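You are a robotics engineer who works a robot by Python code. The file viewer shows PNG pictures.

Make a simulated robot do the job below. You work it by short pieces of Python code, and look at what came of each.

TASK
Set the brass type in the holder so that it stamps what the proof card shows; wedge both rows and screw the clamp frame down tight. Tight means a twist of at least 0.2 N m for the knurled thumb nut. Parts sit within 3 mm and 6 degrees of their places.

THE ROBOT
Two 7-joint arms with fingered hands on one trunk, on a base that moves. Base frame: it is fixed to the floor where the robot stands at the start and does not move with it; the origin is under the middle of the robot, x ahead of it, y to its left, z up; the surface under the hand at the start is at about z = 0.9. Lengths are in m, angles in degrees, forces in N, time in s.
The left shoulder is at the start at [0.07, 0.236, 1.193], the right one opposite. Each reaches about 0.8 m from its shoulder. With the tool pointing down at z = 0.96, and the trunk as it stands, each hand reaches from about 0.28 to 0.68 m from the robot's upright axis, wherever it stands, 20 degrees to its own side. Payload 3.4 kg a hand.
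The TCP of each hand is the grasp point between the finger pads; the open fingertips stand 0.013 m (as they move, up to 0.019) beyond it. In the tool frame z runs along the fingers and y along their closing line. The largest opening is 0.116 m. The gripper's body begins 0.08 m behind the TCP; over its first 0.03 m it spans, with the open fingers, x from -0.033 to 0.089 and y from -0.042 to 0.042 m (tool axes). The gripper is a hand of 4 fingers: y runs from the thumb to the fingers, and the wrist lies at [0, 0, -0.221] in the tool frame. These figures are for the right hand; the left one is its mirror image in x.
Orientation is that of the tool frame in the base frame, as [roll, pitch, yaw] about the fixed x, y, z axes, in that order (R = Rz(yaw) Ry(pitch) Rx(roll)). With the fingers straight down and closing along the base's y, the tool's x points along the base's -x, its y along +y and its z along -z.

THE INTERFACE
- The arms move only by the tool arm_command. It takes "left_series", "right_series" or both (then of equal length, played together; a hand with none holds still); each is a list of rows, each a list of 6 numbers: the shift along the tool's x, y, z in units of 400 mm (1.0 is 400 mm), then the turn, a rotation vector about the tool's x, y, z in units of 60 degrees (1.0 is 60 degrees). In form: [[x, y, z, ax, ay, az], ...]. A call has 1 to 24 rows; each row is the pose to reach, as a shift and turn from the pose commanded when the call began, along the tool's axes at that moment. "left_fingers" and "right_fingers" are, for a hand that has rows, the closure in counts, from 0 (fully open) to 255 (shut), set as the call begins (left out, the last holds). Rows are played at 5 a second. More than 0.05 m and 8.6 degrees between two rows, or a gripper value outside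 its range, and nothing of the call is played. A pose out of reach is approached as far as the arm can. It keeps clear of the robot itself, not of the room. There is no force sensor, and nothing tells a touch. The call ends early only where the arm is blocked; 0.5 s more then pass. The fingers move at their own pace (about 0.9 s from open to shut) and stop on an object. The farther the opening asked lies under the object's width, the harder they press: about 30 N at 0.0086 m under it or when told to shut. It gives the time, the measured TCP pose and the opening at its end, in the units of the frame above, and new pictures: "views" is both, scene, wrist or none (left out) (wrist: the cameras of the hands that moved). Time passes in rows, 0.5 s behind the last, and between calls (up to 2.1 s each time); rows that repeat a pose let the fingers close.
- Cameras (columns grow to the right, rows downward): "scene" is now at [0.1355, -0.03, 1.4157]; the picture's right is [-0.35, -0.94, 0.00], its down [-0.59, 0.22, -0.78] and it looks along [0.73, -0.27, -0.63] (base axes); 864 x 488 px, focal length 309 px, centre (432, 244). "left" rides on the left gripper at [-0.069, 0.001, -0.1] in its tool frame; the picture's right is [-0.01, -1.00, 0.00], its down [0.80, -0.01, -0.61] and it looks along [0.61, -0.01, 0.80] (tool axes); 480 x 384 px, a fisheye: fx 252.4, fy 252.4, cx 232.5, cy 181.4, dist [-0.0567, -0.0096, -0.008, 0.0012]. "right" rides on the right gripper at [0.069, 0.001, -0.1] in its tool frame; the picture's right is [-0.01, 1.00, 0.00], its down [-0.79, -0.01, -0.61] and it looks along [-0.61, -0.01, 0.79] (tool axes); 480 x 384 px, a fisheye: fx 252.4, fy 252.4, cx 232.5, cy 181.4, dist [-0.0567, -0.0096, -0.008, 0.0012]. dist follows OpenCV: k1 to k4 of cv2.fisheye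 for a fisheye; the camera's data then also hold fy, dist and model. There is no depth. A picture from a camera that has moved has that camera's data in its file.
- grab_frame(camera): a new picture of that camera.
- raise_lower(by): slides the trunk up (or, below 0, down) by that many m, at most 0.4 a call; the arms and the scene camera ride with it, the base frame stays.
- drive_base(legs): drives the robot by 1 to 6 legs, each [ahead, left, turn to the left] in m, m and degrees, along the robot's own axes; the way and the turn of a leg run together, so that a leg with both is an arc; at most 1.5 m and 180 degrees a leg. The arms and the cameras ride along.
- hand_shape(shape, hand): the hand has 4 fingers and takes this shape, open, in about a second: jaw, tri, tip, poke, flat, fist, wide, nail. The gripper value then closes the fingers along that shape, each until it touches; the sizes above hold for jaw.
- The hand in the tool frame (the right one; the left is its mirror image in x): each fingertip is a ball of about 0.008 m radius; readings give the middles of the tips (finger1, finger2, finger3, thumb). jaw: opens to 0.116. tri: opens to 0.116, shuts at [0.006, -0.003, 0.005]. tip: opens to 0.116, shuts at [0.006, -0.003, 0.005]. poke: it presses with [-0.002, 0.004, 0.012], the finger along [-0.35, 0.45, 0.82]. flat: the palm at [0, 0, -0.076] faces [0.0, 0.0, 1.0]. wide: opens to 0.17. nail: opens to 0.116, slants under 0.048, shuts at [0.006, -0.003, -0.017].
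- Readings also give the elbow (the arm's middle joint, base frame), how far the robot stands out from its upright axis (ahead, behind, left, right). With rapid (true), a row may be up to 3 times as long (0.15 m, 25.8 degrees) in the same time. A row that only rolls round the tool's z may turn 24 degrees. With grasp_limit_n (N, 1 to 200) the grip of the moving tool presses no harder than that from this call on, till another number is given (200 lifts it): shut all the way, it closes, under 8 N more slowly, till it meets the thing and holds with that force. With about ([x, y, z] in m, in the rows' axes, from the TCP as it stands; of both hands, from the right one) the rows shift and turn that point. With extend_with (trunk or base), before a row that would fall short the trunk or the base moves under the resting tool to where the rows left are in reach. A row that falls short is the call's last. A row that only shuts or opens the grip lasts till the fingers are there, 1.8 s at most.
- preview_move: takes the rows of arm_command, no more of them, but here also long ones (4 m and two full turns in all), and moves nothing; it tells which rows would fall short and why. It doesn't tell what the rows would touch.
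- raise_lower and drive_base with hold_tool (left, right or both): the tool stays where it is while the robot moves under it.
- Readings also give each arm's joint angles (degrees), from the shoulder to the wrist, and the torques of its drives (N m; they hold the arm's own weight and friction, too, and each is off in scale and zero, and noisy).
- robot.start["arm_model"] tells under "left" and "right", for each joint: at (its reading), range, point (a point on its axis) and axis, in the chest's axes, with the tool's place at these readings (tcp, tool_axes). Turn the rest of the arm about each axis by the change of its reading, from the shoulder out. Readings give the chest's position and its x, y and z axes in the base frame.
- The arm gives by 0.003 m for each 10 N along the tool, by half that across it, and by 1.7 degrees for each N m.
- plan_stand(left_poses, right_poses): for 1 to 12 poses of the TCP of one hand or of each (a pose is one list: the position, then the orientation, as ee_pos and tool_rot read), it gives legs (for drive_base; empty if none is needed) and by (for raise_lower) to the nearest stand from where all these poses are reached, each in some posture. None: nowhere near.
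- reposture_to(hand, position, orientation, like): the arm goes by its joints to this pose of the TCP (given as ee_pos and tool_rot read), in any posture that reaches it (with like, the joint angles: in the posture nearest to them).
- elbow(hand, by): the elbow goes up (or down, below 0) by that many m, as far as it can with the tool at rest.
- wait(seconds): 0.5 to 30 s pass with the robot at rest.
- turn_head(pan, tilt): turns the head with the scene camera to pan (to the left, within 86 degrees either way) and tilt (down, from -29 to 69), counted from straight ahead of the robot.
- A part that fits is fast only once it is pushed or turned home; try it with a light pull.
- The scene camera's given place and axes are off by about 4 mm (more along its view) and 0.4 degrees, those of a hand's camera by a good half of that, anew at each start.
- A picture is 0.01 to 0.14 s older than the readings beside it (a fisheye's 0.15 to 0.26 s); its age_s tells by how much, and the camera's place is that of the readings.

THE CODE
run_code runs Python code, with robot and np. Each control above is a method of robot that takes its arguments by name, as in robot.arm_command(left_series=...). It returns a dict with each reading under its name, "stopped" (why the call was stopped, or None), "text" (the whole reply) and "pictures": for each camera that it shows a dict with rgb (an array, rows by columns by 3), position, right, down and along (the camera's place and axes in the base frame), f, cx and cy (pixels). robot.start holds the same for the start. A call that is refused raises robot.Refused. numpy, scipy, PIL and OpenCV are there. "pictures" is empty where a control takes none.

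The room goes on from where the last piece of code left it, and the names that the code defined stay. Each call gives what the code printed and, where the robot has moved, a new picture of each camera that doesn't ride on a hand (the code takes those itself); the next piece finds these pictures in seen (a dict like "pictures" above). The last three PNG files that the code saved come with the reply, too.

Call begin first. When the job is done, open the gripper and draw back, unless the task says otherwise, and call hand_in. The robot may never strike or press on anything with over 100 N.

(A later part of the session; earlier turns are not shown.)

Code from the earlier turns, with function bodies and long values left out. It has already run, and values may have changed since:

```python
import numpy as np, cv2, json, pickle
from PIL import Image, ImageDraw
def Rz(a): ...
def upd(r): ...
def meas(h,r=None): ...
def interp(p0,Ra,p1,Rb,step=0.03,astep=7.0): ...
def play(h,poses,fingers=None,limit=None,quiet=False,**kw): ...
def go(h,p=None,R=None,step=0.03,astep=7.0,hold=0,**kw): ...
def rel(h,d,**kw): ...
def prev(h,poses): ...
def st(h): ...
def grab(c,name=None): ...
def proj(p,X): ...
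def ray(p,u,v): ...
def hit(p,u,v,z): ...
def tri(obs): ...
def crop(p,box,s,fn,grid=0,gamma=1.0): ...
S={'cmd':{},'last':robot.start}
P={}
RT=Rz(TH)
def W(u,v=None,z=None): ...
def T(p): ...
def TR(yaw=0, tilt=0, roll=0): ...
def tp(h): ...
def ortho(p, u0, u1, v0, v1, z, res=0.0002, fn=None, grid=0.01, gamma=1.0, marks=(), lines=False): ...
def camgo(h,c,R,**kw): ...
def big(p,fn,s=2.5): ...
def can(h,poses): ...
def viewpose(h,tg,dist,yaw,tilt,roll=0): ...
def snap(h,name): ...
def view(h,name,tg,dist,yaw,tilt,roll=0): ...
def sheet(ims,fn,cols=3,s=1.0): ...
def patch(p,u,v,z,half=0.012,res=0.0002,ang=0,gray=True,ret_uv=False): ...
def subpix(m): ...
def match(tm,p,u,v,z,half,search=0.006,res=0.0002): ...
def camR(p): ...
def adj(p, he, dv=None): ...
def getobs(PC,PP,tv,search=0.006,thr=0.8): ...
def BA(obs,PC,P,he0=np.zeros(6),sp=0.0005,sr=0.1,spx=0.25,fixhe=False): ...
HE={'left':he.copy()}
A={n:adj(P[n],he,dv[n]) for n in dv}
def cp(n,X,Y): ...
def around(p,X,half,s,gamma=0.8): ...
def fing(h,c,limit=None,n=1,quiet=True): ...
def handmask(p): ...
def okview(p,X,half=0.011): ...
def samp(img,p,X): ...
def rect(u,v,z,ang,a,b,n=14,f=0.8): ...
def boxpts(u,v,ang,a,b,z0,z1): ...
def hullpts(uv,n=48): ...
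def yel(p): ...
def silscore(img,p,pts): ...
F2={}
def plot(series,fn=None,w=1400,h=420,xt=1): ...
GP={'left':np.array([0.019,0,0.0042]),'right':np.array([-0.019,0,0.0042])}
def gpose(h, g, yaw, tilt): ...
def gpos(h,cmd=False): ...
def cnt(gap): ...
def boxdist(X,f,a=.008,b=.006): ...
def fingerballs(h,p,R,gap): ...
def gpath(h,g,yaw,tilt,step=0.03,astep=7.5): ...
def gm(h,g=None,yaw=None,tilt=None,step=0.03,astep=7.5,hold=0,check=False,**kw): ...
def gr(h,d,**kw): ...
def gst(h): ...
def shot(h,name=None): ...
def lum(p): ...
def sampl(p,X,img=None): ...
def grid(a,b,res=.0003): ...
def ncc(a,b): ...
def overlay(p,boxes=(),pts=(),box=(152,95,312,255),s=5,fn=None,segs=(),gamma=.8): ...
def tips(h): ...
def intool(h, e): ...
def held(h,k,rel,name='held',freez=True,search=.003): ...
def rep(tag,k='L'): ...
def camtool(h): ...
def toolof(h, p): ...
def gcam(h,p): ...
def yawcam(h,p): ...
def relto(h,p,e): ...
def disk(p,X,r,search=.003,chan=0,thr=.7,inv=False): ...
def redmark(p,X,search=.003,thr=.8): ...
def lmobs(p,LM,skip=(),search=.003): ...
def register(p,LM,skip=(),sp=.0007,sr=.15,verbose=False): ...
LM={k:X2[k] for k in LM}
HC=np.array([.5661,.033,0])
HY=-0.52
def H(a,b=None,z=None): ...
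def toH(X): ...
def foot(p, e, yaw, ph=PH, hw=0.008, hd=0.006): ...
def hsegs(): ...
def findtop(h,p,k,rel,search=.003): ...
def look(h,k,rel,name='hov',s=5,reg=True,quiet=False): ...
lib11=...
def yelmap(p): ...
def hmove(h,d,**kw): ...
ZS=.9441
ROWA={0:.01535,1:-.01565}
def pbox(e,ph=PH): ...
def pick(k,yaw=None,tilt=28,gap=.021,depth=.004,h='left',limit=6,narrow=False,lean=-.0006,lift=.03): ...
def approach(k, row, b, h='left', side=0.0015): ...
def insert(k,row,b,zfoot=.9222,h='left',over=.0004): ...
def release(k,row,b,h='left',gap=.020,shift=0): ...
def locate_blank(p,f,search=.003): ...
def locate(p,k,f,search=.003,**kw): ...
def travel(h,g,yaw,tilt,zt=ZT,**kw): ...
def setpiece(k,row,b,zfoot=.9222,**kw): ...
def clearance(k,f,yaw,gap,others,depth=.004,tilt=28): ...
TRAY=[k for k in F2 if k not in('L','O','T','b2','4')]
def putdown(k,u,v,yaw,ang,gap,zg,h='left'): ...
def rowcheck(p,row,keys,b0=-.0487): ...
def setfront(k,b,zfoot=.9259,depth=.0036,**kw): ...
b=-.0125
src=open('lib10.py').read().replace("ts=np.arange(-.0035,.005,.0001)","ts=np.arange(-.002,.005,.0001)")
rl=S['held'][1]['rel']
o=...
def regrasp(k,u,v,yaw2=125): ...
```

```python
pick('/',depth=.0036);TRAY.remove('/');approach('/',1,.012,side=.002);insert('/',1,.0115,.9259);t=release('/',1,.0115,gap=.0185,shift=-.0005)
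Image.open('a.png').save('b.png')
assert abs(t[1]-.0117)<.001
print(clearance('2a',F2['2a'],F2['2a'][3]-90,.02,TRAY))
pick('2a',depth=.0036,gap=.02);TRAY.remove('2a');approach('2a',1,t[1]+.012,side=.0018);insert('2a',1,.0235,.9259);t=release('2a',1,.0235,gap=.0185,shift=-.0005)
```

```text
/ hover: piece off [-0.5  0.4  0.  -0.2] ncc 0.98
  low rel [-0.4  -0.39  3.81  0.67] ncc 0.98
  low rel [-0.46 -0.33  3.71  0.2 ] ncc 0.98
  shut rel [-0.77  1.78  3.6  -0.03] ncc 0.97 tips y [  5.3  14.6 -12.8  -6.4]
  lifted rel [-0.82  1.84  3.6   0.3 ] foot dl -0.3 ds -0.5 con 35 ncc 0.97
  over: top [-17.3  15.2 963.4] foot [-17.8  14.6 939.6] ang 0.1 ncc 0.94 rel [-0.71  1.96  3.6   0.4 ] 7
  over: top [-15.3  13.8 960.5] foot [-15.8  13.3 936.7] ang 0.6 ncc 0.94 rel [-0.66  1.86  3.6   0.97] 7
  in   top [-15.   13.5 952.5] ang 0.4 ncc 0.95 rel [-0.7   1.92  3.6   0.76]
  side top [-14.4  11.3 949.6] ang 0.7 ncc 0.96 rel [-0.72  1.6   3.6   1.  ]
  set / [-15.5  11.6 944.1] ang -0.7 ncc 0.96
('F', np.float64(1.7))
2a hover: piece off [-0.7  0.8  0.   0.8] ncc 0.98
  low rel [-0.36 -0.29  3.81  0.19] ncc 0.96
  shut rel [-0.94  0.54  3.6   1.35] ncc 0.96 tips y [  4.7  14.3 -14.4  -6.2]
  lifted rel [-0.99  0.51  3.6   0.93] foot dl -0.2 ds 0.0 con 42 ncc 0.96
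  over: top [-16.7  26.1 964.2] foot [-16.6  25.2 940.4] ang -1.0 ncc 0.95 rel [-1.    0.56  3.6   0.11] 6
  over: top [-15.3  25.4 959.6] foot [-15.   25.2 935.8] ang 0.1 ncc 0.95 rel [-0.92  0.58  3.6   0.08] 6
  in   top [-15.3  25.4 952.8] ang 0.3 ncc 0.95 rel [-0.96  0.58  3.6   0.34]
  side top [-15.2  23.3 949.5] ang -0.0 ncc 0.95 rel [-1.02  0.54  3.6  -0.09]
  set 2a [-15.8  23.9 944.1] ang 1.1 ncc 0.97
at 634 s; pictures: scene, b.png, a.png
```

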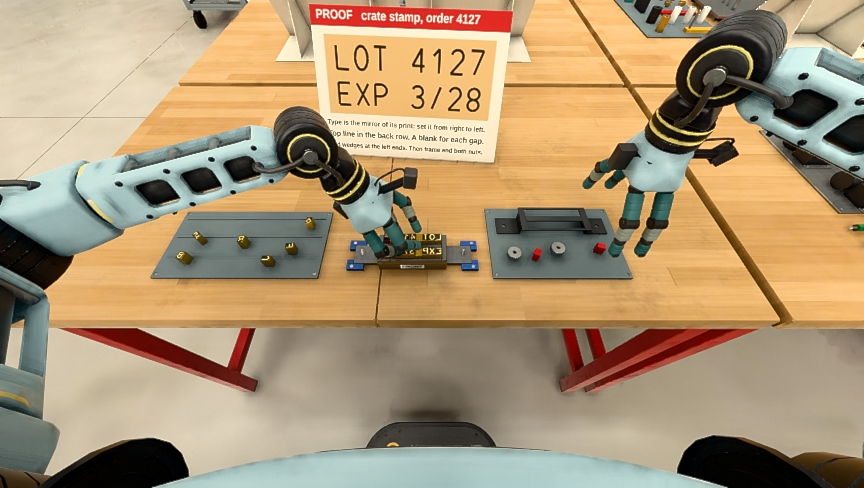

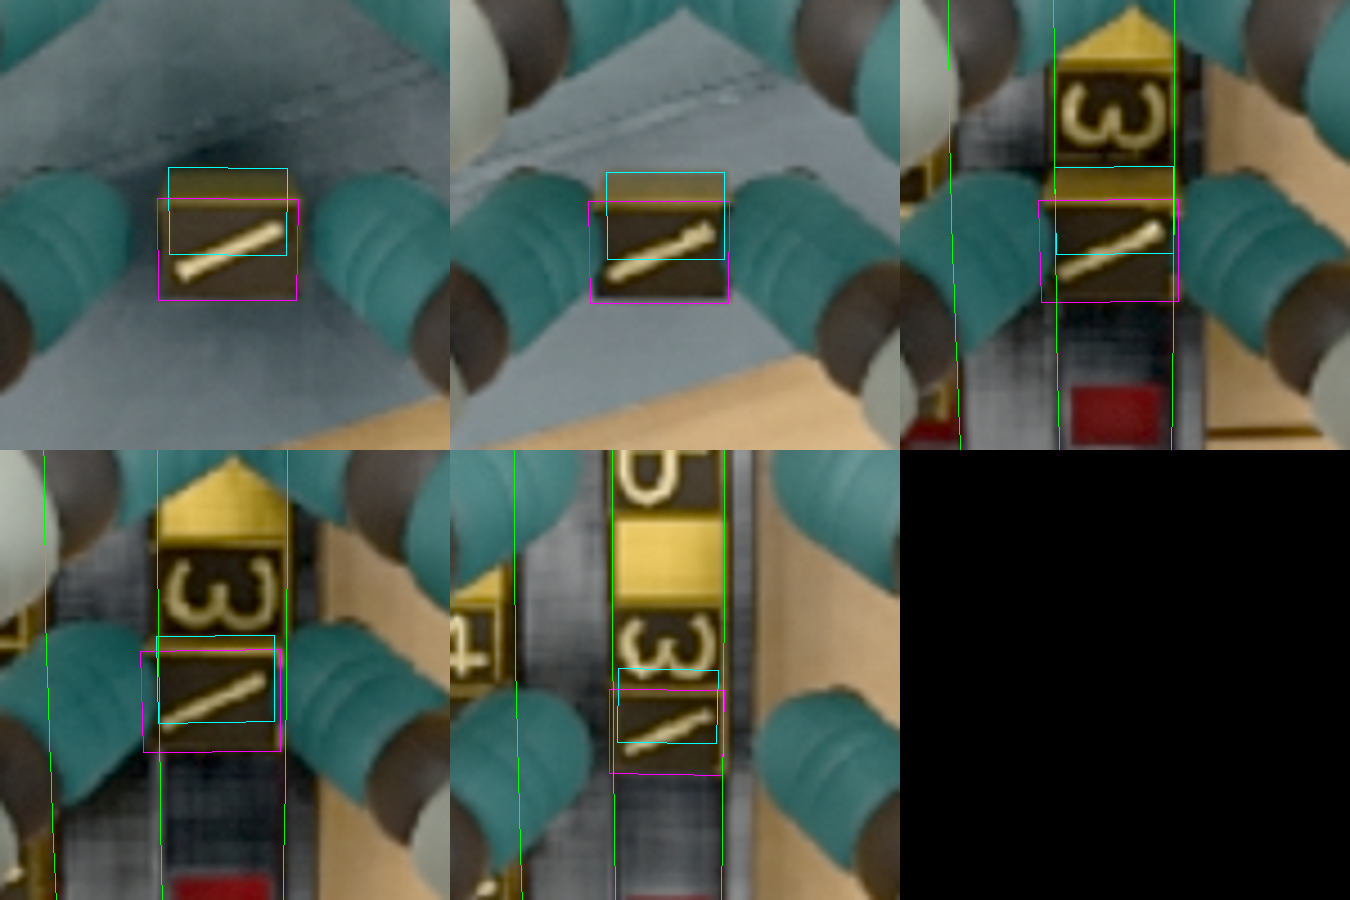

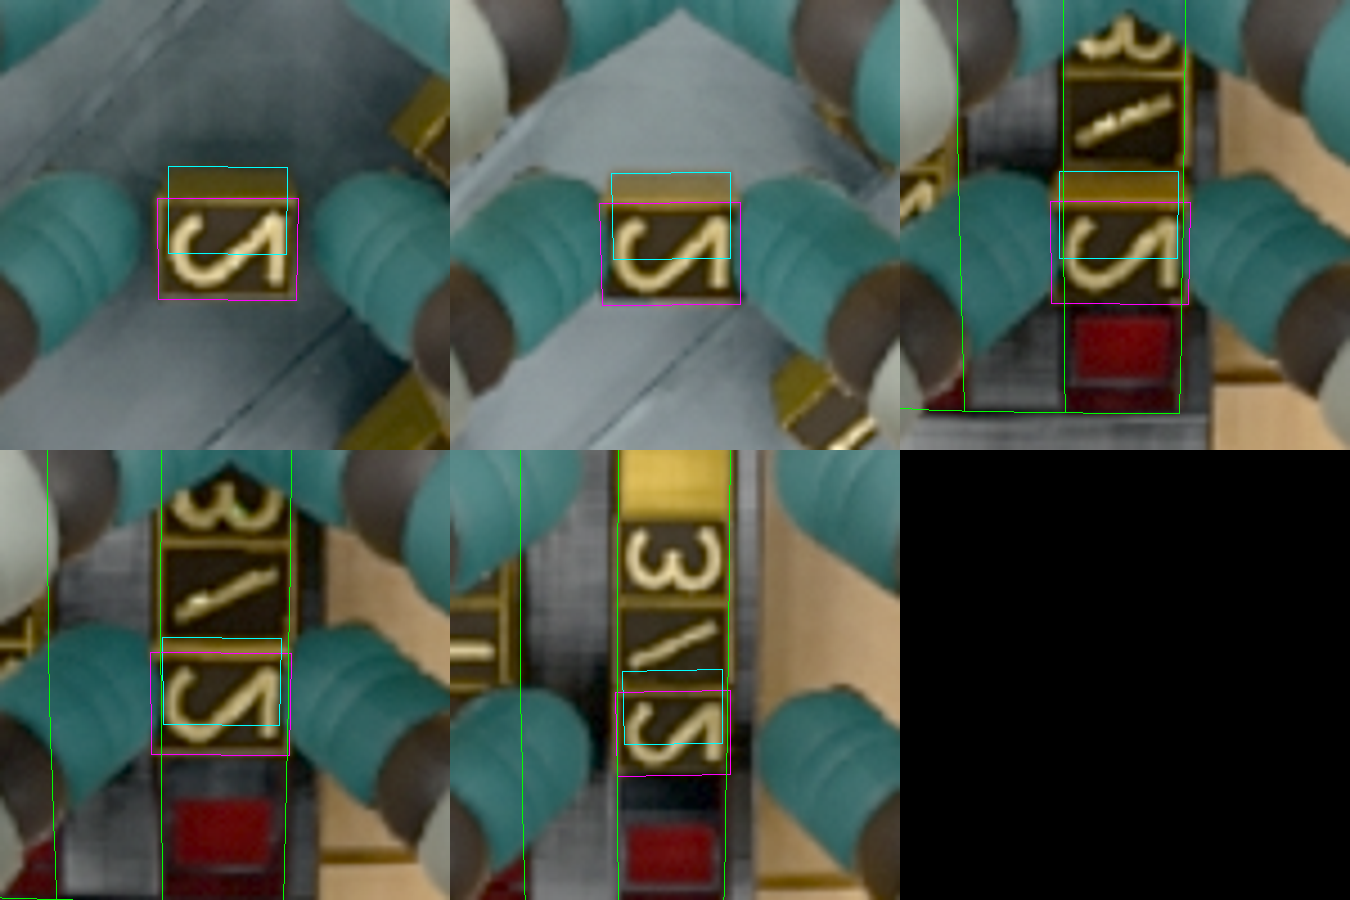

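```python
regrasp('8',.645,.335)
p=A['rel'];e=F2['8']
a=patch(p,*e[:3],half=.01,res=.00005,ang=e[3],gray=False)
p2=A['pre2'];e2,_=locate(p2,'8',[.5552,.4617,.9284,-11.6])
a2=patch(p2,*e2[:3],half=.01,res=.00005,ang=e2[3],gray=False)
s=grab('scene')
sheet([Image.fromarray(a),Image.fromarray(a2),crop(s,(455,80,495,120),10,None)],'a.png',cols=3)
for aa in (a,a2):
    m=aa.astype(float).mean(2)>140;ys,xs=np.nonzero(m);yc=(ys.min()+ys.max())//2
    print('width top/bottom mm',np.ptp(xs[ys<yc-20])*.05,np.ptp(xs[ys>yc+20])*.05)
```

```text
8 hover: piece off [ 0.7 -0.8  0.   0.8] ncc 0.96
  low rel [-0.11 -0.73  4.41 89.86] ncc 0.96
  low rel [ -0.59  -0.74   3.8  -89.91] ncc 0.95
  low rel [ -0.79   0.14   3.7  -89.54] ncc 0.95
  shut rel [-0.91  1.29  4.   -0.67] ncc 0.95 tips y [  4.7  14.9 -12.4  -6.7]
  lifted rel [-0.88  1.28  4.   -0.13] ncc 0.94
  stood 8 [643.9677 333.8541 928.4     34.6757] 0.9434915109329041
width top/bottom mm 6.550000000000001 2.6
width top/bottom mm 7.5 7.5
at 656 s; pictures: scene, b.png, a.png
```

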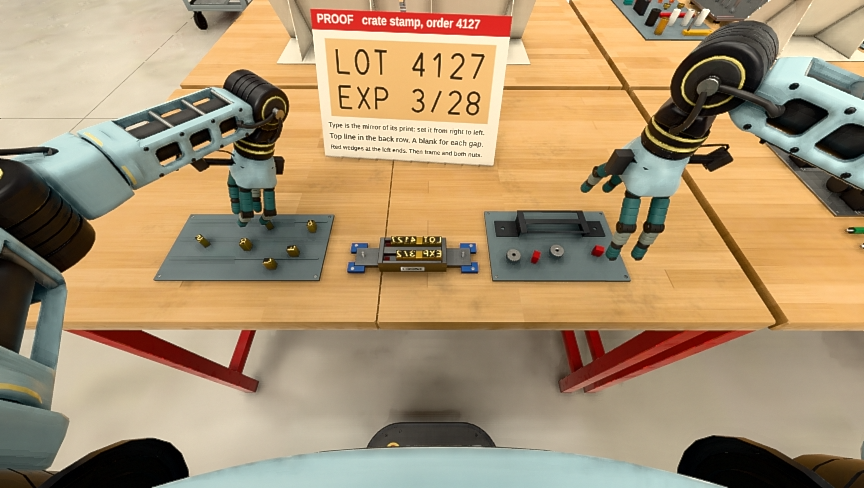

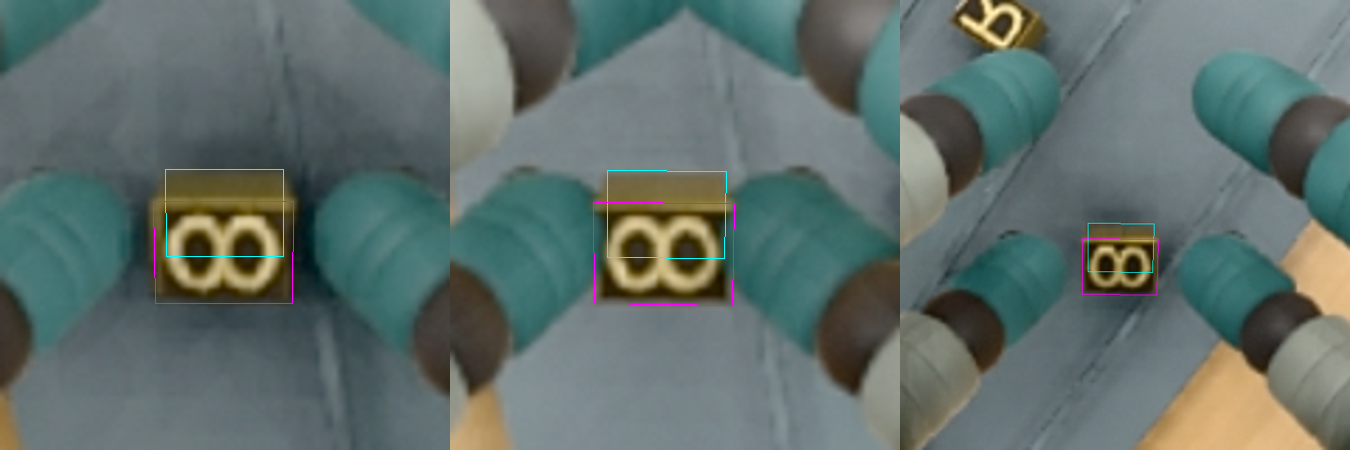

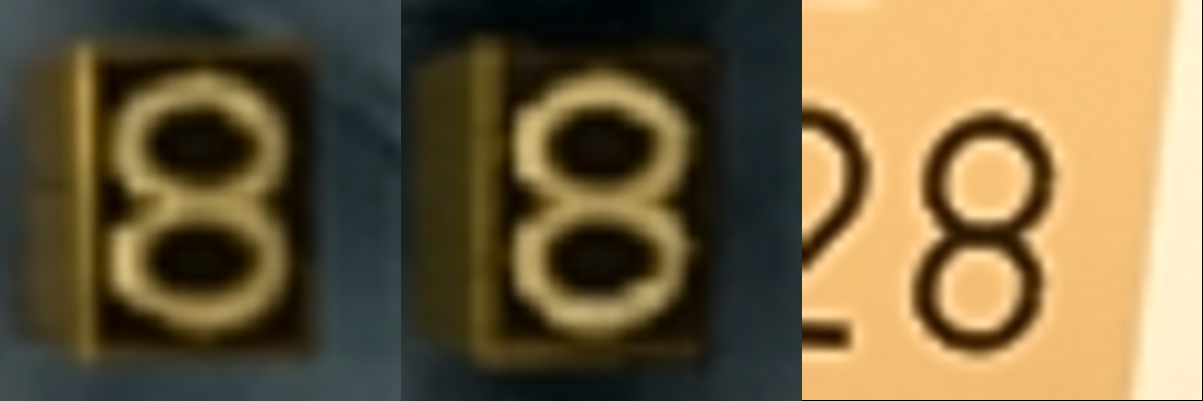

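```python
pick('8',depth=.0036);TRAY.remove('8');approach('8',1,.0359,side=.0018);insert('8',1,.0354,.9259);t=release('8',1,.0354,gap=.0185,shift=-.0005)
BACK=['L','O','T','b2','4','1','2b','7'];FRONT=['E','X','P','b1','3','/','2a','8']
gm('left',H(0,0.0,.995),tilt=35,hold=2,fingers=cnt(.07))
p=register(shot('left','chk'),LM,verbose=True);A['chk']=p
rowcheck(p,0,BACK);rowcheck(p,1,FRONT)
im=ortho(p,.53,.60,-.04,.105,ZS,res=.00012);im2=ortho(p,.53,.60,-.04,.105,ZS,res=.00012,grid=0).transpose(Image.FLIP_LEFT_RIGHT)
sheet([im,im2],'b.png',cols=1)
```

```text
8 hover: piece off [-1.1  0.8  0.   0.8] ncc 0.94
  low rel [-0.55 -0.17  4.59  0.52] ncc 0.94
  shut rel [-0.93  0.98  3.6  -0.72] ncc 0.96 tips y [  6.   13.7 -13.2  -5.9]
  lifted rel [-1.16  0.97  3.6  -0.6 ] foot dl -0.2 ds -0.4 con 34 ncc 0.96
  over: top [-16.   39.  963.9] foot [-16.4  38.8 940.1] ang 1.2 ncc 0.92 rel [-1.15  1.    3.6   0.61] 3
  over: top [-15.5  38.1 959.7] foot [-15.7  37.9 935.9] ang -0.2 ncc 0.94 rel [-1.19  0.95  3.6   0.19] 3
  in   top [-15.7  38.1 952.6] ang -0.2 ncc 0.94 rel [-1.24  1.05  3.6   0.38]
  side top [-15.4  35.3 949.5] ang 0.8 ncc 0.93 rel [-1.31  1.07  3.6   1.31]
  set 8 [-15.8  35.4 944.1] ang 0.5 ncc 0.94
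left t=684 g [566.1  33.  995. ] yaw -91.1 tilt 35.0 err [-2.1 -0.1  0. ] [ 0.2 -0.   0.1] gap 69.8 q [  83   45  -87  109  -78   59 -122]
reg ['RB', 'RF', 'LB', 'LF', 'PF', 'stR', 'stL'] [ 0.3 -0.5  0.3] [-0.06 -0.04 -0.11] max px 0.09
L(15.6,-48.7,0°,0.97) O(15.7,-36.4,1°,0.98) T(16.0,-24.6,-0°,0.98) b2(15.6,-12.4,0°,0.90) 4(15.8,-0.2,0°,0.98) 1(15.8,11.4,-0°,0.98) 2b(15.8,23.7,1°,0.98) 7(16.1,35.8,-0°,0.98)
E(-15.7,-48.5,-1°,0.97) X(-15.7,-36.5,-0°,0.98) P(-15.6,-24.2,0°,0.98) b1(-15.7,-12.5,0°,0.90) 3(-15.6,-0.3,1°,0.98) /(-15.4,11.5,1°,0.98) 2a(-15.7,23.8,0°,0.99) 8(-15.7,35.6,0°,0.97)
at 684 s; pictures: scene, a.png, b.png
```

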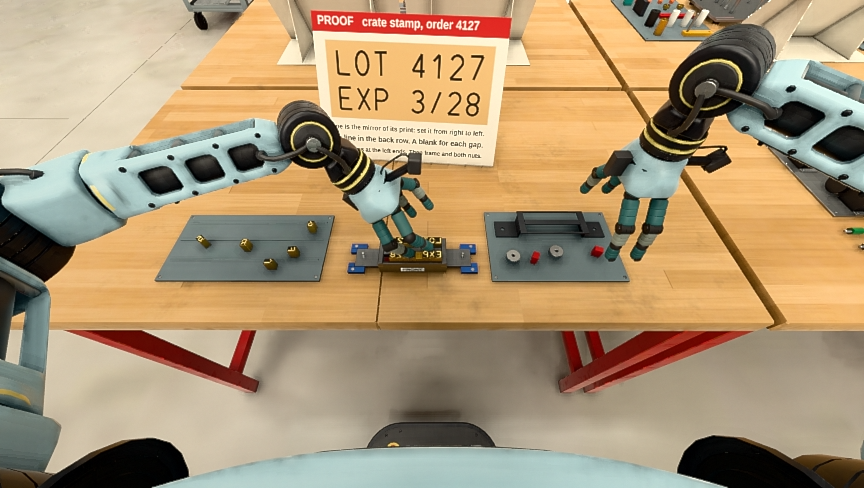

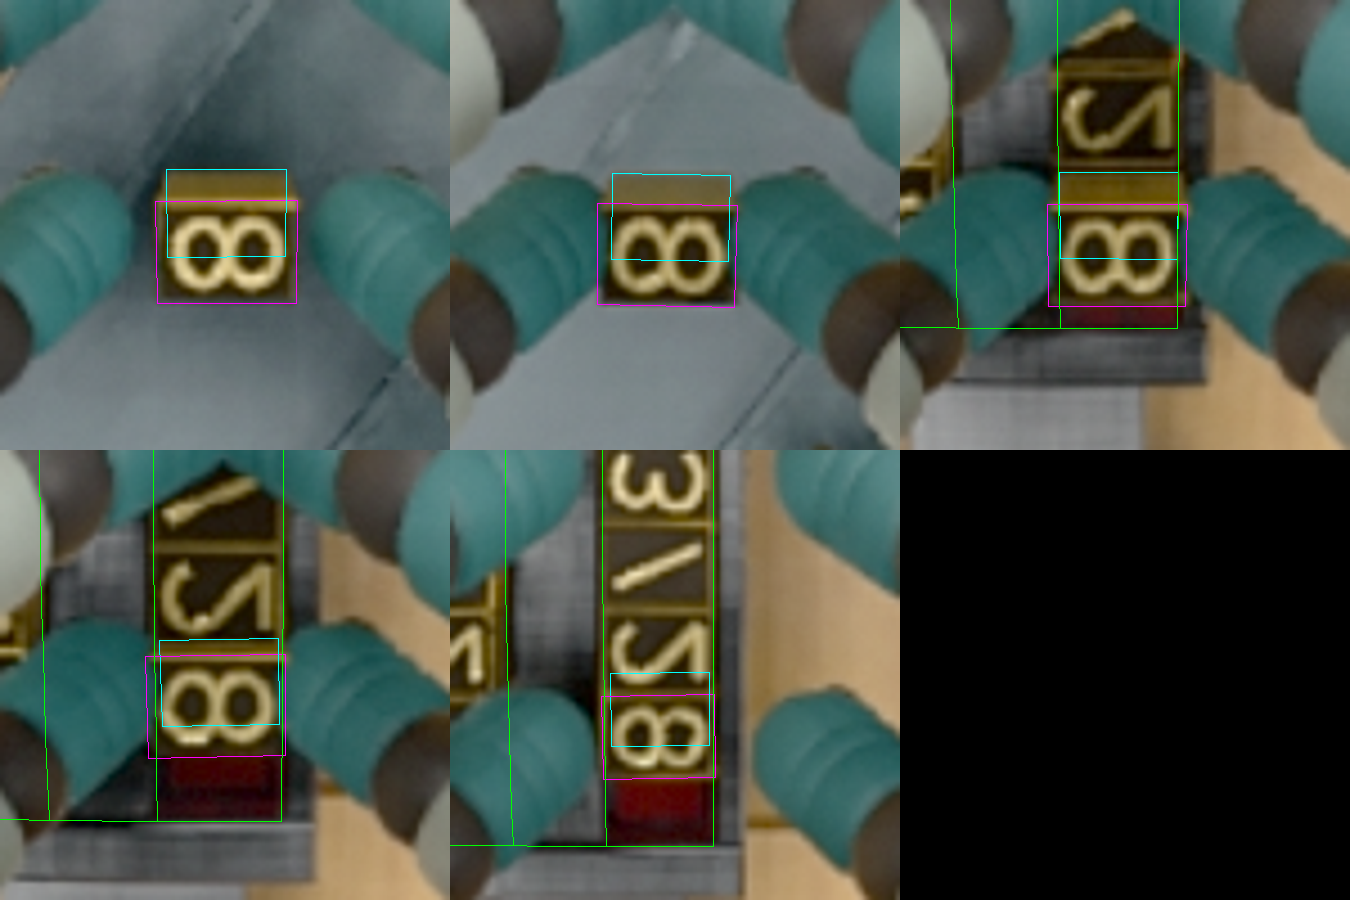

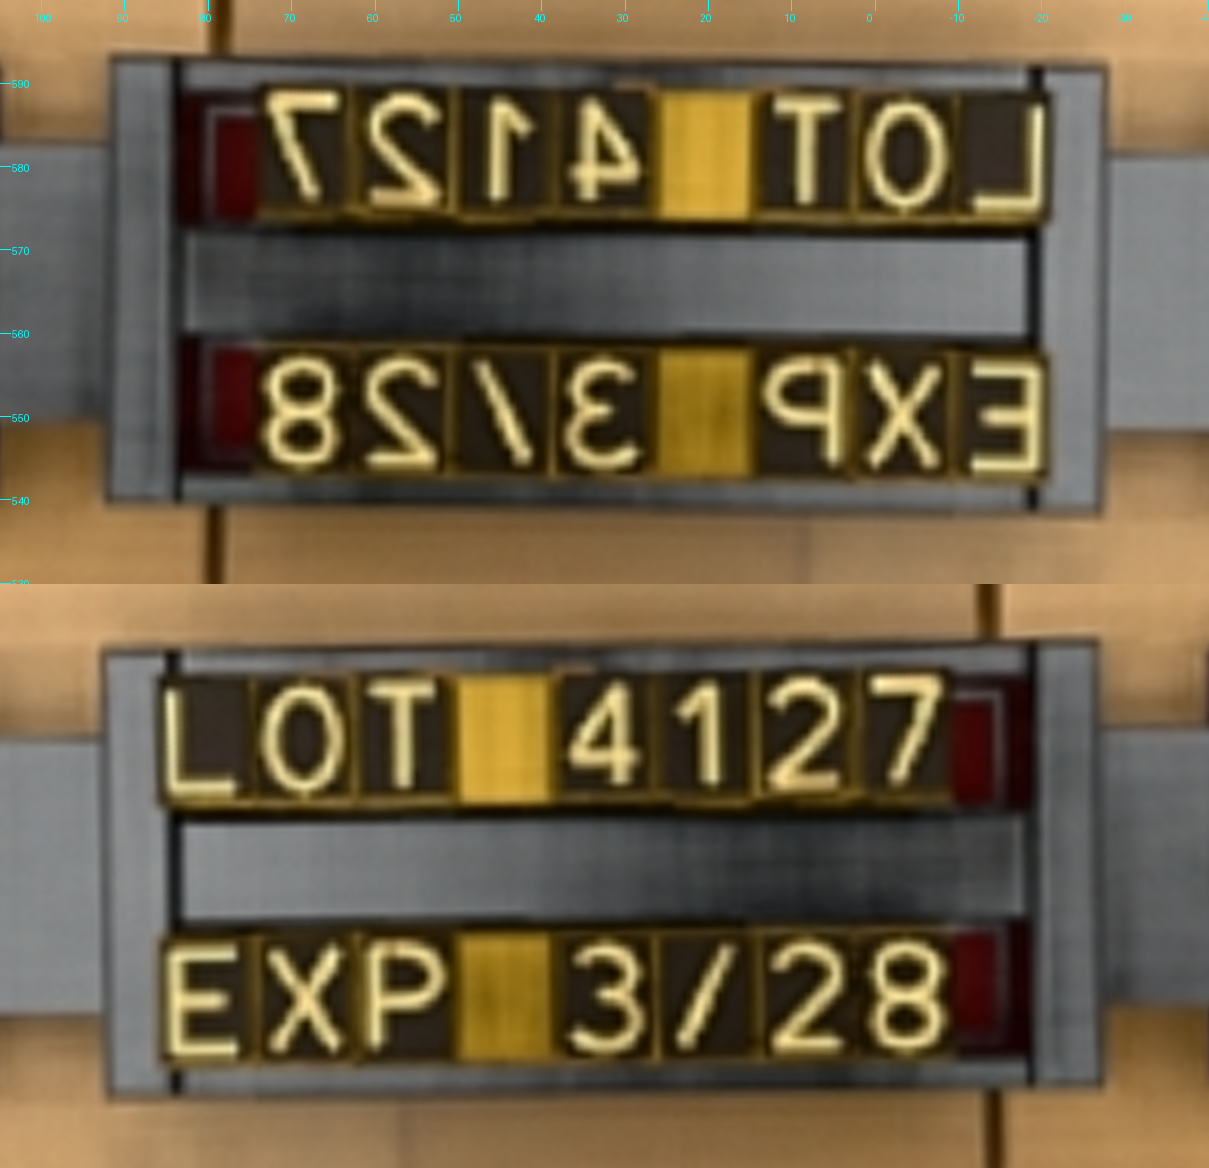

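```python
gm('left',[.55,.36,1.03],-30,15,check=True)
S['g']['right']=(gpos('right',True),-90,0)
upd(robot.hand_shape(shape='tip',hand='right'))
errs=[]
def rview(name,tg,dist,yaw,tilt):
    p,R=viewpose('right',tg,dist,yaw+180,-tilt);g=T(p+R@GP['right'])
    try: gm('right',g,yaw,tilt,hold=2,check=True)
    except RuntimeError as ex: print(name,ex);return
    errs.append(meas('right')[0]-S['cmd']['right'][0]);snap('right',name)
gm('right',[.56,-.15,1.03],0,20,check=True)
tg=[.566,.0,.935]
for n,a in dict(r1=(.19,0,37),r2=(.21,0,10),r3=(.21,45,10),r4=(.21,90,5),r5=(.19,90,37),r6=(.2,90,55),r7=(.21,-45,10),r8=(.21,-90,5)).items(): rview(n,tg,*a)
print(np.mean(errs,0)*1e3)
sheet([P['r%d'%k] for k in range(1,9) if 'r%d'%k in P],'a.png',cols=3)
```

```text
left t=687 g [ 550.  360. 1030.] yaw -30.0 tilt 15.0 err [ 0.7 -0.1 -0.7] [-0.2  0.1 -0.1] gap 70.1 q [ 88  87 -82 116 -87  80 -90]
right t=691 g [ 560. -150. 1030.] yaw 0.0 tilt 20.0 err [-0.2  1.  -0. ] [-0.1  0.  -0.1] gap 116.1 q [  98   51  -93  124 -104   84  -16]
right t=693 g [559.6   1.  988.9] yaw 0.0 tilt 37.0 err [ 0.9  0.5 -1. ] [-0.1 -0.2 -0.1] gap 116.1 q [  92   19  -99  119 -129   89   13]
right t=694 g [ 594.     1.  1003.7] yaw 0.0 tilt 10.0 err [ 0.2  0.3 -1.4] [-0.3  0.1 -0.1] gap 116.1 q [ 91  16 -89  90 -99  88 -16]
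right t=697 g [ 585.1   20.5 1003.7] yaw 45.0 tilt 10.0 err [-1.2 -0.7 -0. ] [-0.3  0.  -0.1] gap 116.1 q [ 90  15 -88  90 -96  84 -60]
right t=699 g [ 565.    33.9 1001. ] yaw 90.0 tilt 5.0 err [-0.4 -0.7  0.7] [-0.1  0.1  0. ] gap 116.1 q [  89   10  -88   87  -90   87 -103]
right t=701 g [565.   -6.4 988.9] yaw 90.0 tilt 37.0 err [ 0.1 -0.3  1.4] [-0.3 -0.2  0. ] gap 116.1 q [  73   40  -77  107  -86   62 -118]
right t=702 g [565.  -25.7 993.8] yaw 90.0 tilt 55.0 err [ 0.5 -0.1 -0.4] [-0.   0.1  0.2] gap 116.1 q [  60   50  -69  109  -70   51 -139]
right t=706 g [ 586.5  -19.1 1003.7] yaw -45.0 tilt 10.0 err [-1.4  1.9  0.6] [-0.1 -0.1 -0.1] gap 116.1 q [  85   17  -82   92 -103  101   28]
right t=708 g [ 567.   -33.9 1001. ] yaw -90.0 tilt 5.0 err [1.4 0.3 0.3] [-0.1  0.1 -0.1] gap 116.1 q [ 84  22 -81  97 -96 102  73]
[0.0703 0.1552 0.0237]
at 708 s; pictures: scene, a.png
```

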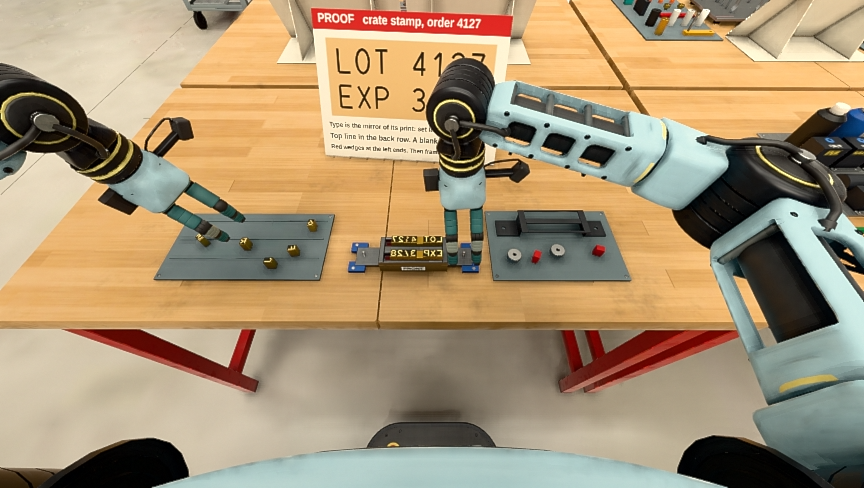

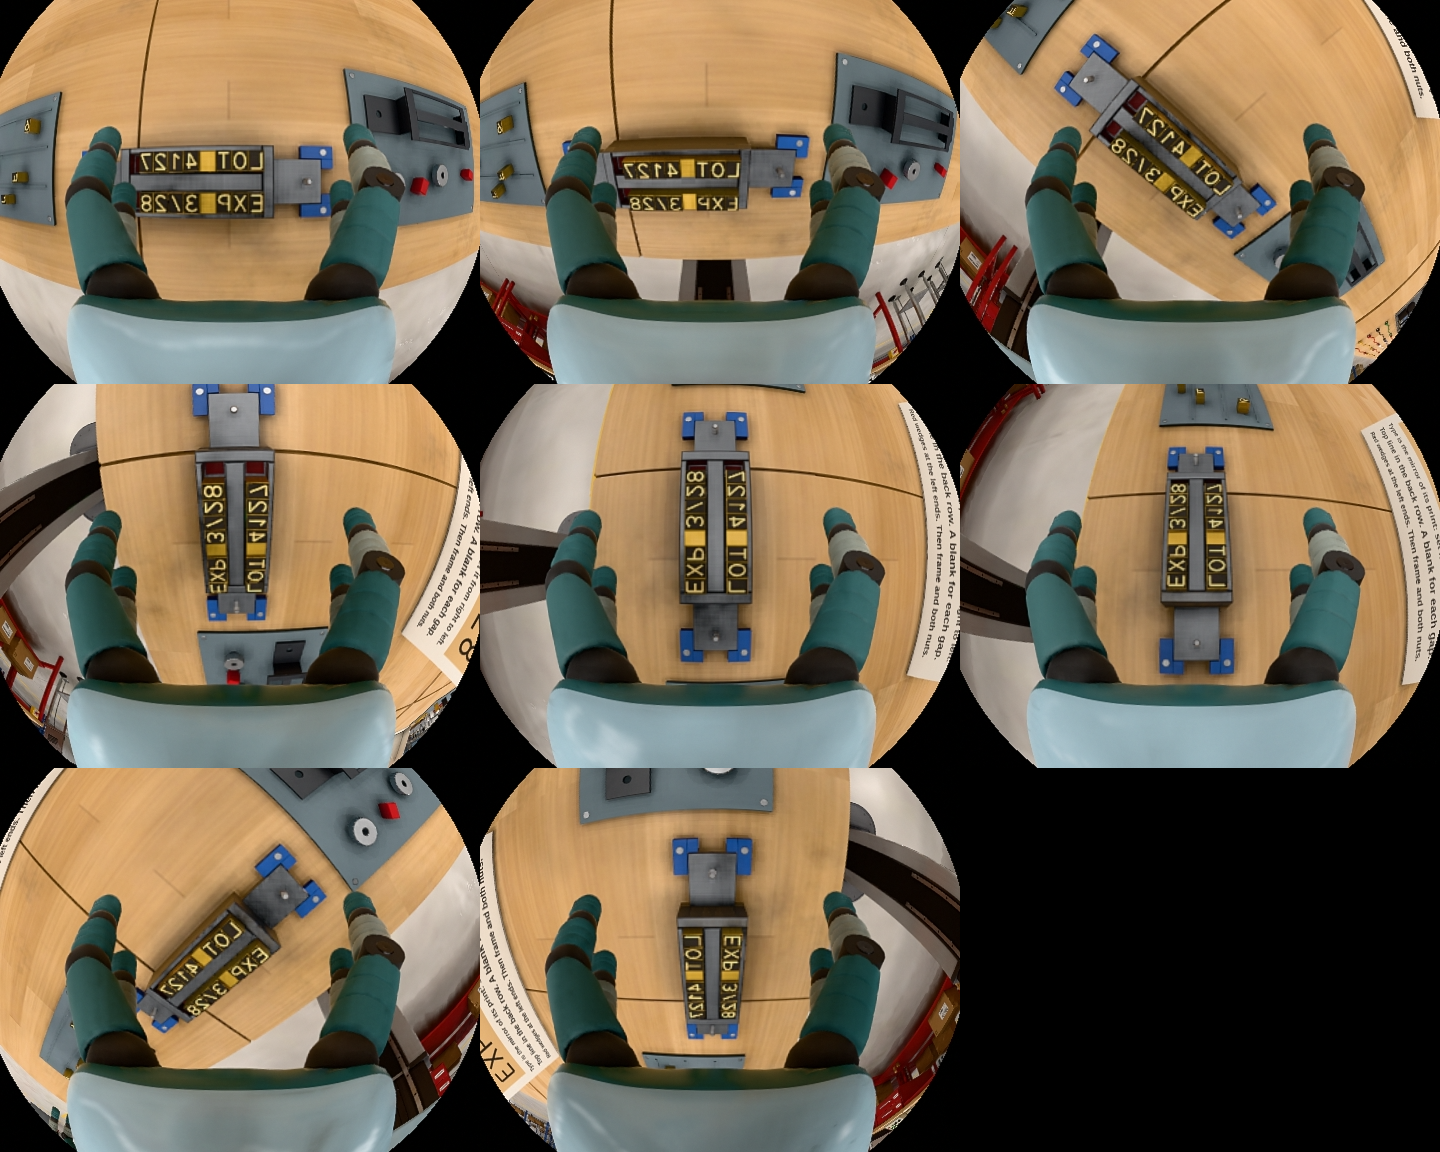

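```python
rv=['r%d'%k for k in range(1,9)];pv=['p%d'%k for k in range(1,9)]
LM.pop('redB',None);LM.pop('redF',None)
GL={}
for row,keys in ((0,BACK),(1,FRONT)):
    for i,k in enumerate(keys):
        if k[0]!='b': GL[k]=locate(A['chk'],k,np.r_[H(ROWA[row],-.0486+.012*i,ZS),HY],search=.0015)[0]
# further landmarks on the parts plate
def t3(o): return T(tri([(P[n],u,v) for n,u,v in o])[0])
PL={'PB2':t3([('p4',142,32),('p5',283,7),('p7',384,97)]),'PF2':t3([('p4',321,30),('p3',179,8),('p1',80,106)]),
'n1':t3([('p4',277,264),('p6',155.5,221),('p5',208,257)]),'n2':t3([('p4',270,174),('p6',244.5,213),('p5',265,200.5)]),
'fL':t3([('p4',198,263),('p6',133.5,146),('p5',147.5,211.5)]),'fR':t3([('p4',188,53),('p5',298,62)])}
for k in PL: print(k,PL[k]*1e3)
def robs(PP,PLc,LMc,search):
    ob=[]
    for n in rv+pv:
        p=PP[n]
        for k,uv in lmobs(p,{**LMc,'PB2':PLc['PB2'],'PF2':PLc['PF2']},search=search).items(): ob.append((k,n,uv,1))
        for k,r,inv in (('n1',.003,True),('n2',.003,True)):
            m=disk(p,PLc[k],r,search,thr=.8,inv=inv)
            if m: ob.append((k,n,m[0],1))
        for k in('fL','fR'):
            m=disk(p,PLc[k],.003,search,chan=1,thr=.6) or disk(p,PLc[k],.003,search,thr=.6,inv=True)
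        if n in rv:
            for k in GL:
                e,sc=locate(p,k,GL[k],search=search)
                if sc>.9: ob.append(('g'+k,n,proj(p,W(e[:3]))[0],1))
    return ob
ob3=robs(P,PL,LM,.004);print(len(ob3),{n:sum(o[1]==n for o in ob3) for n in rv+pv})
PC3={**LM,**PL,**{'g'+k:GL[k][:3] for k in GL}}
heR,dvR,X3=BA(ob3,PC3,P)
for k in X3: print(k,np.round(X3[k]*1e3,1),np.round((X3[k]-PC3[k])*1e3,1),sum(o[0]==k for o in ob3))
```

```text
PB2 [ 675.1451 -364.7166  909.421 ]
PF2 [ 525.2649 -367.906   903.58  ]
n1 [ 562.5035 -161.8002  925.4929]
n2 [ 573.0226 -244.527   925.3646]
fL [ 634.8979 -153.9522  912.5264]
fR [ 635.6535 -340.2215  910.9188]
169 {'r1': 18, 'r2': 16, 'r3': 20, 'r4': 16, 'r5': 20, 'r6': 19, 'r7': 18, 'r8': 14, 'p1': 4, 'p2': 2, 'p3': 3, 'p4': 4, 'p5': 4, 'p6': 3, 'p7': 5, 'p8': 3}
rms px 0.12188137692014563 med 0.06081041526198305
code13:68: RuntimeWarning: invalid value encountered in sqrt
  print('he mm',x[:3]*1e3,'deg',np.degrees(x[3:6]),'sd',np.sqrt(np.diag(C))[:3]*1e3,np.degrees(np.sqrt(np.diag(C))[3:6]))
he mm [ 0.2363 -1.2349 -5.1694] deg [-0.2678 -0.0195  0.2114] sd [0.2777 0.3319 0.6001] [0.0719 0.0652 0.0823]
LB [594.2 147.3 910. ] [ 0.4 -0.1  1.6] 4
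LF [540.8 147.8 910. ] [ 0.4 -0.2  1.4] 5
PB [ 677.4 -125.7  907.2] [0.8 0.2 2.2] 5
PB2 [ 676.1 -368.4  908.2] [ 0.9 -3.7 -1.2] 3
PF [795.  413.2  45.6] [ 272.4  537.7 -859.8] 1
PF2 [ 523.5 -368.6  909.6] [-1.7 -0.7  6. ] 2
RB [592.7 -81.7 910.6] [1.  0.3 2.2] 9
RF [539.4 -81.2 911. ] [1.2 0.3 2.6] 10
g/ [551.4  44.5 945.6] [ 0.7 -0.1  1.5] 7
g1 [582.6  44.1 945.6] [ 0.6 -0.1  1.5] 8
g2a [551.2  56.5 945.7] [ 0.6 -0.4  1.6] 7
g2b [582.7  56.3 945.5] [ 0.6 -0.3  1.4] 8
g3 [551.3  32.5 945.8] [ 0.7 -0.3  1.7] 8
g4 [582.6  32.5 945.6] [ 0.7 -0.2  1.5] 8
g7 [582.9  68.4 945.5] [ 0.4 -0.3  1.4] 8
g8 [551.3  68.4 945.6] [ 0.5 -0.3  1.5] 7
gE [550.8 -15.7 945.8] [ 0.9 -0.3  1.7] 6
gL [582.2 -15.9 945.6] [ 0.9 -0.1  1.5] 8
gO [582.2  -3.7 945.7] [ 0.7 -0.2  1.6] 8
gP [551.1   8.6 945.8] [ 0.8 -0.4  1.7] 7
gT [582.6   8.2 945.7] [ 0.7 -0.1  1.6] 7
gX [550.9  -3.6 945.8] [ 0.9 -0.3  1.7] 8
n1 [ 561.  -159.1  924.7] [-1.5  2.7 -0.8] 7
n2 [ 571.5 -244.4  924.6] [-1.5  0.2 -0.8] 8
stL [567.4 128.8 924.8] [ 0.3 -0.3  1.3] 3
stR [566.2 -63.  925.3] [1.  0.1 2. ] 7
at 708 s; pictures: none, as the robot has not moved
```

```python
HE['right']=heR.copy()
for n in dvR: A[n]=adj(P[n],heR,dvR[n])
LML=dict(LM);HCL=HC.copy()
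LMR={k:X3[k] for k in ('LB','LF','RB','RF','PB','stL','stR','PB2')}
DZ=.0016
for k in ('PF','TB','TF'): LMR[k]=LML[k]+[.0007,-.0002,DZ]
GR={k:np.r_[X3['g'+k],GL[k][3]] for k in GL}
HCR=HCL+[.0007,-.0002,0]
def redmap(p):
    a=p['rgb'].astype(float); return np.clip((a[...,0]-a[...,1])/(a.sum(2)/3+30),-.1,.6)
def wpts(u,v,ang,a,b,b2,z0,z1,z2,a2=None):
    a2=a if a2 is None else a2
    L=np.array([[sa*aa,sb*bb,z] for z,aa,bb in ((z0,a2,b2),(z1,a,b),(z2,a,b)) for sa,sb in ((1,1),(1,-1),(-1,-1),(-1,1))])
    return L@Rz(ang).T+[u,v,0]
RM={n:redmap(A[n]) for n in pv}
WV={0:pv,1:['p3','p4','p1']}
def cost(x):
    s=[]
    for w in (0,1):
        for n in WV[w]:
            s.append(silscore(RM[n],A[n],wpts(x[3*w]/1e3,x[3*w+1]/1e3,x[3*w+2]*5,*(x[6:9]/1e3),*(x[9:12]/1e3),x[12]/1e3)))
    return -np.mean(s)
x0=np.array([559,-202.5,-22/5,575.5,-324,68/5,7.8,5.8,4,906.5,914,927,7.8])
from scipy.optimize import minimize
best=None
for a1 in(-22,):
  for a2 in (68,-22):
    x=x0.copy();x[5]=a2/5
    r=minimize(cost,x,method='Powell',options=dict(xtol=.02,ftol=1e-4,maxfev=3000));print(np.round(r.x,1),r.x[[2,5]]*5,r.fun)
    if best is None or r.fun<best.fun: best=r
x=best.x
def wov(p,Wp,half=24,s=7):
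    c=Wp.mean(0);im=around(p,c,half,s);d=ImageDraw.Draw(im);uc=proj(p,W(c))[0]
    q=[tuple(t) for t in (proj(p,Wp@RT.T)-uc+half)*s]
    for j in range(3):
        for i in range(4):
            d.line([q[4*j+i],q[4*j+(i+1)%4]],fill=[(0,255,255),(255,255,0),(255,255,255)][j])
    return im
sheet([wov(A[n],wpts(x[3*w]/1e3,x[3*w+1]/1e3,x[3*w+2]*5,*(x[6:9]/1e3),*(x[9:12]/1e3),x[12]/1e3)) for w in (0,1) for n in WV[w]],'a.png',cols=4)
```

```text
[ 559.2 -201.6   -4.7  573.2 -326.3   13.9    8.3    6.4    4.5  907.8  916.7  929.     7.8] [-23.618   69.5514] -0.4664707599524142
[ 559.2 -201.7   -4.7  572.2 -324.3   -3.3    8.1    6.4    3.9  907.8  914.   929.2    7.8] [-23.7045 -16.5674] -0.4133226796695885
at 708 s; pictures: a.png
```

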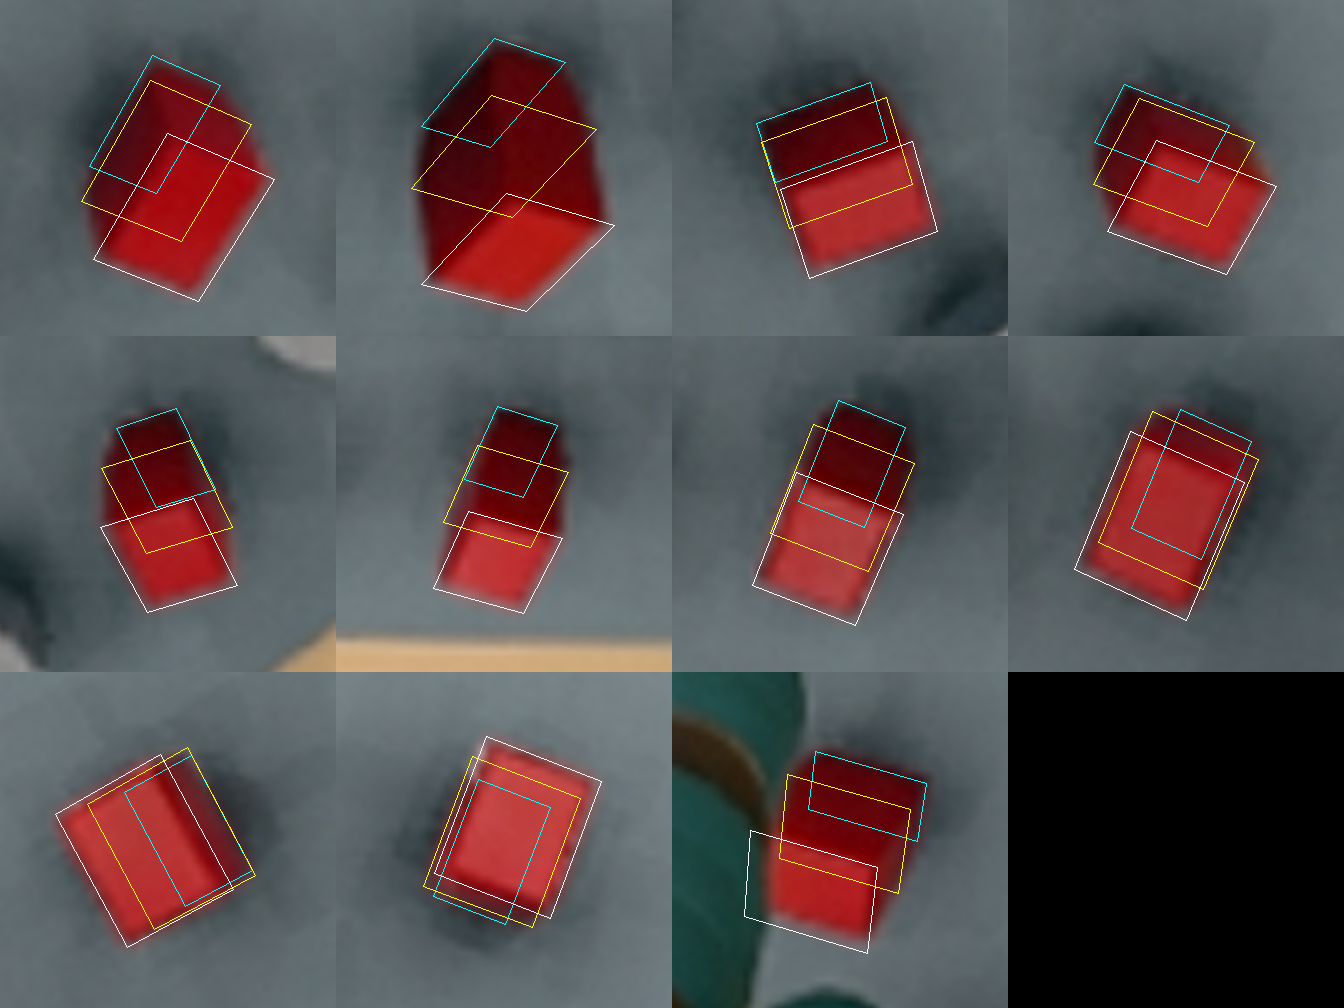

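```python
rview('w1',[.5592,-.2016,.918],.175,-23.6+180-180,0)   # camera ahead, looking back
rview('w2',[.5592,-.2016,.918],.165,-23.6,37.4)
rview('w3',[.5732,-.3263,.918],.165,-20.4,37.4)
rview('w4',[.5732,-.3263,.918],.175,69.6,0)
rview('w5',[.5732,-.3263,.918],.2,69.6,70)
for n in ['w1','w2','w3','w4','w5']:
    if n in P: A[n]=adj(P[n],HE['right'])
sheet([around(A[n],X,24,10,gamma=.7) for n,X in (('w1',[.5592,-.2016,.918]),('w2',[.5592,-.2016,.918]),('w3',[.5732,-.3263,.918]),('w4',[.5732,-.3263,.918]),('w5',[.5732,-.3263,.918])) if n in P],'a.png',cols=3)
```

```text
right t=711 g [ 576.3 -208.   952.9] yaw -23.6 tilt 0.0 err [-0.3  0.2  0.5] [ 0.2  0.1 -0.1] gap 116.1 q [ 78  52 -82 103 -97  90 -16]
right t=712 g [ 553.4 -198.   946.8] yaw -23.6 tilt 37.4 err [ 0.   0.1 -0.1] [-0.  -0.1 -0.2] gap 116.1 q [  77   54  -95  135 -142   95   15]
right t=715 g [ 567.2 -323.   946.8] yaw -20.4 tilt 37.4 err [-0.2  0.3  1.7] [ 0.  -0.1  0.1] gap 116.1 q [  77   82  -94  135 -142   72   -6]
right t=718 g [ 578.6 -308.9  952.9] yaw 69.6 tilt 0.0 err [-0.6 -0.6  1. ] [-0.1  0.3 -0. ] gap 116.1 q [  83   63  -88  105  -94   86 -118]
right t=722 g [ 558.3 -363.5  968.1] yaw 69.6 tilt 70.0 err [ 0.7 -0.3  0.1] [ 0.  -0.2  0.1] gap 116.1 q [  -2   44   24   86  -68   93 -170]
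at 722 s; pictures: scene, a.png
```

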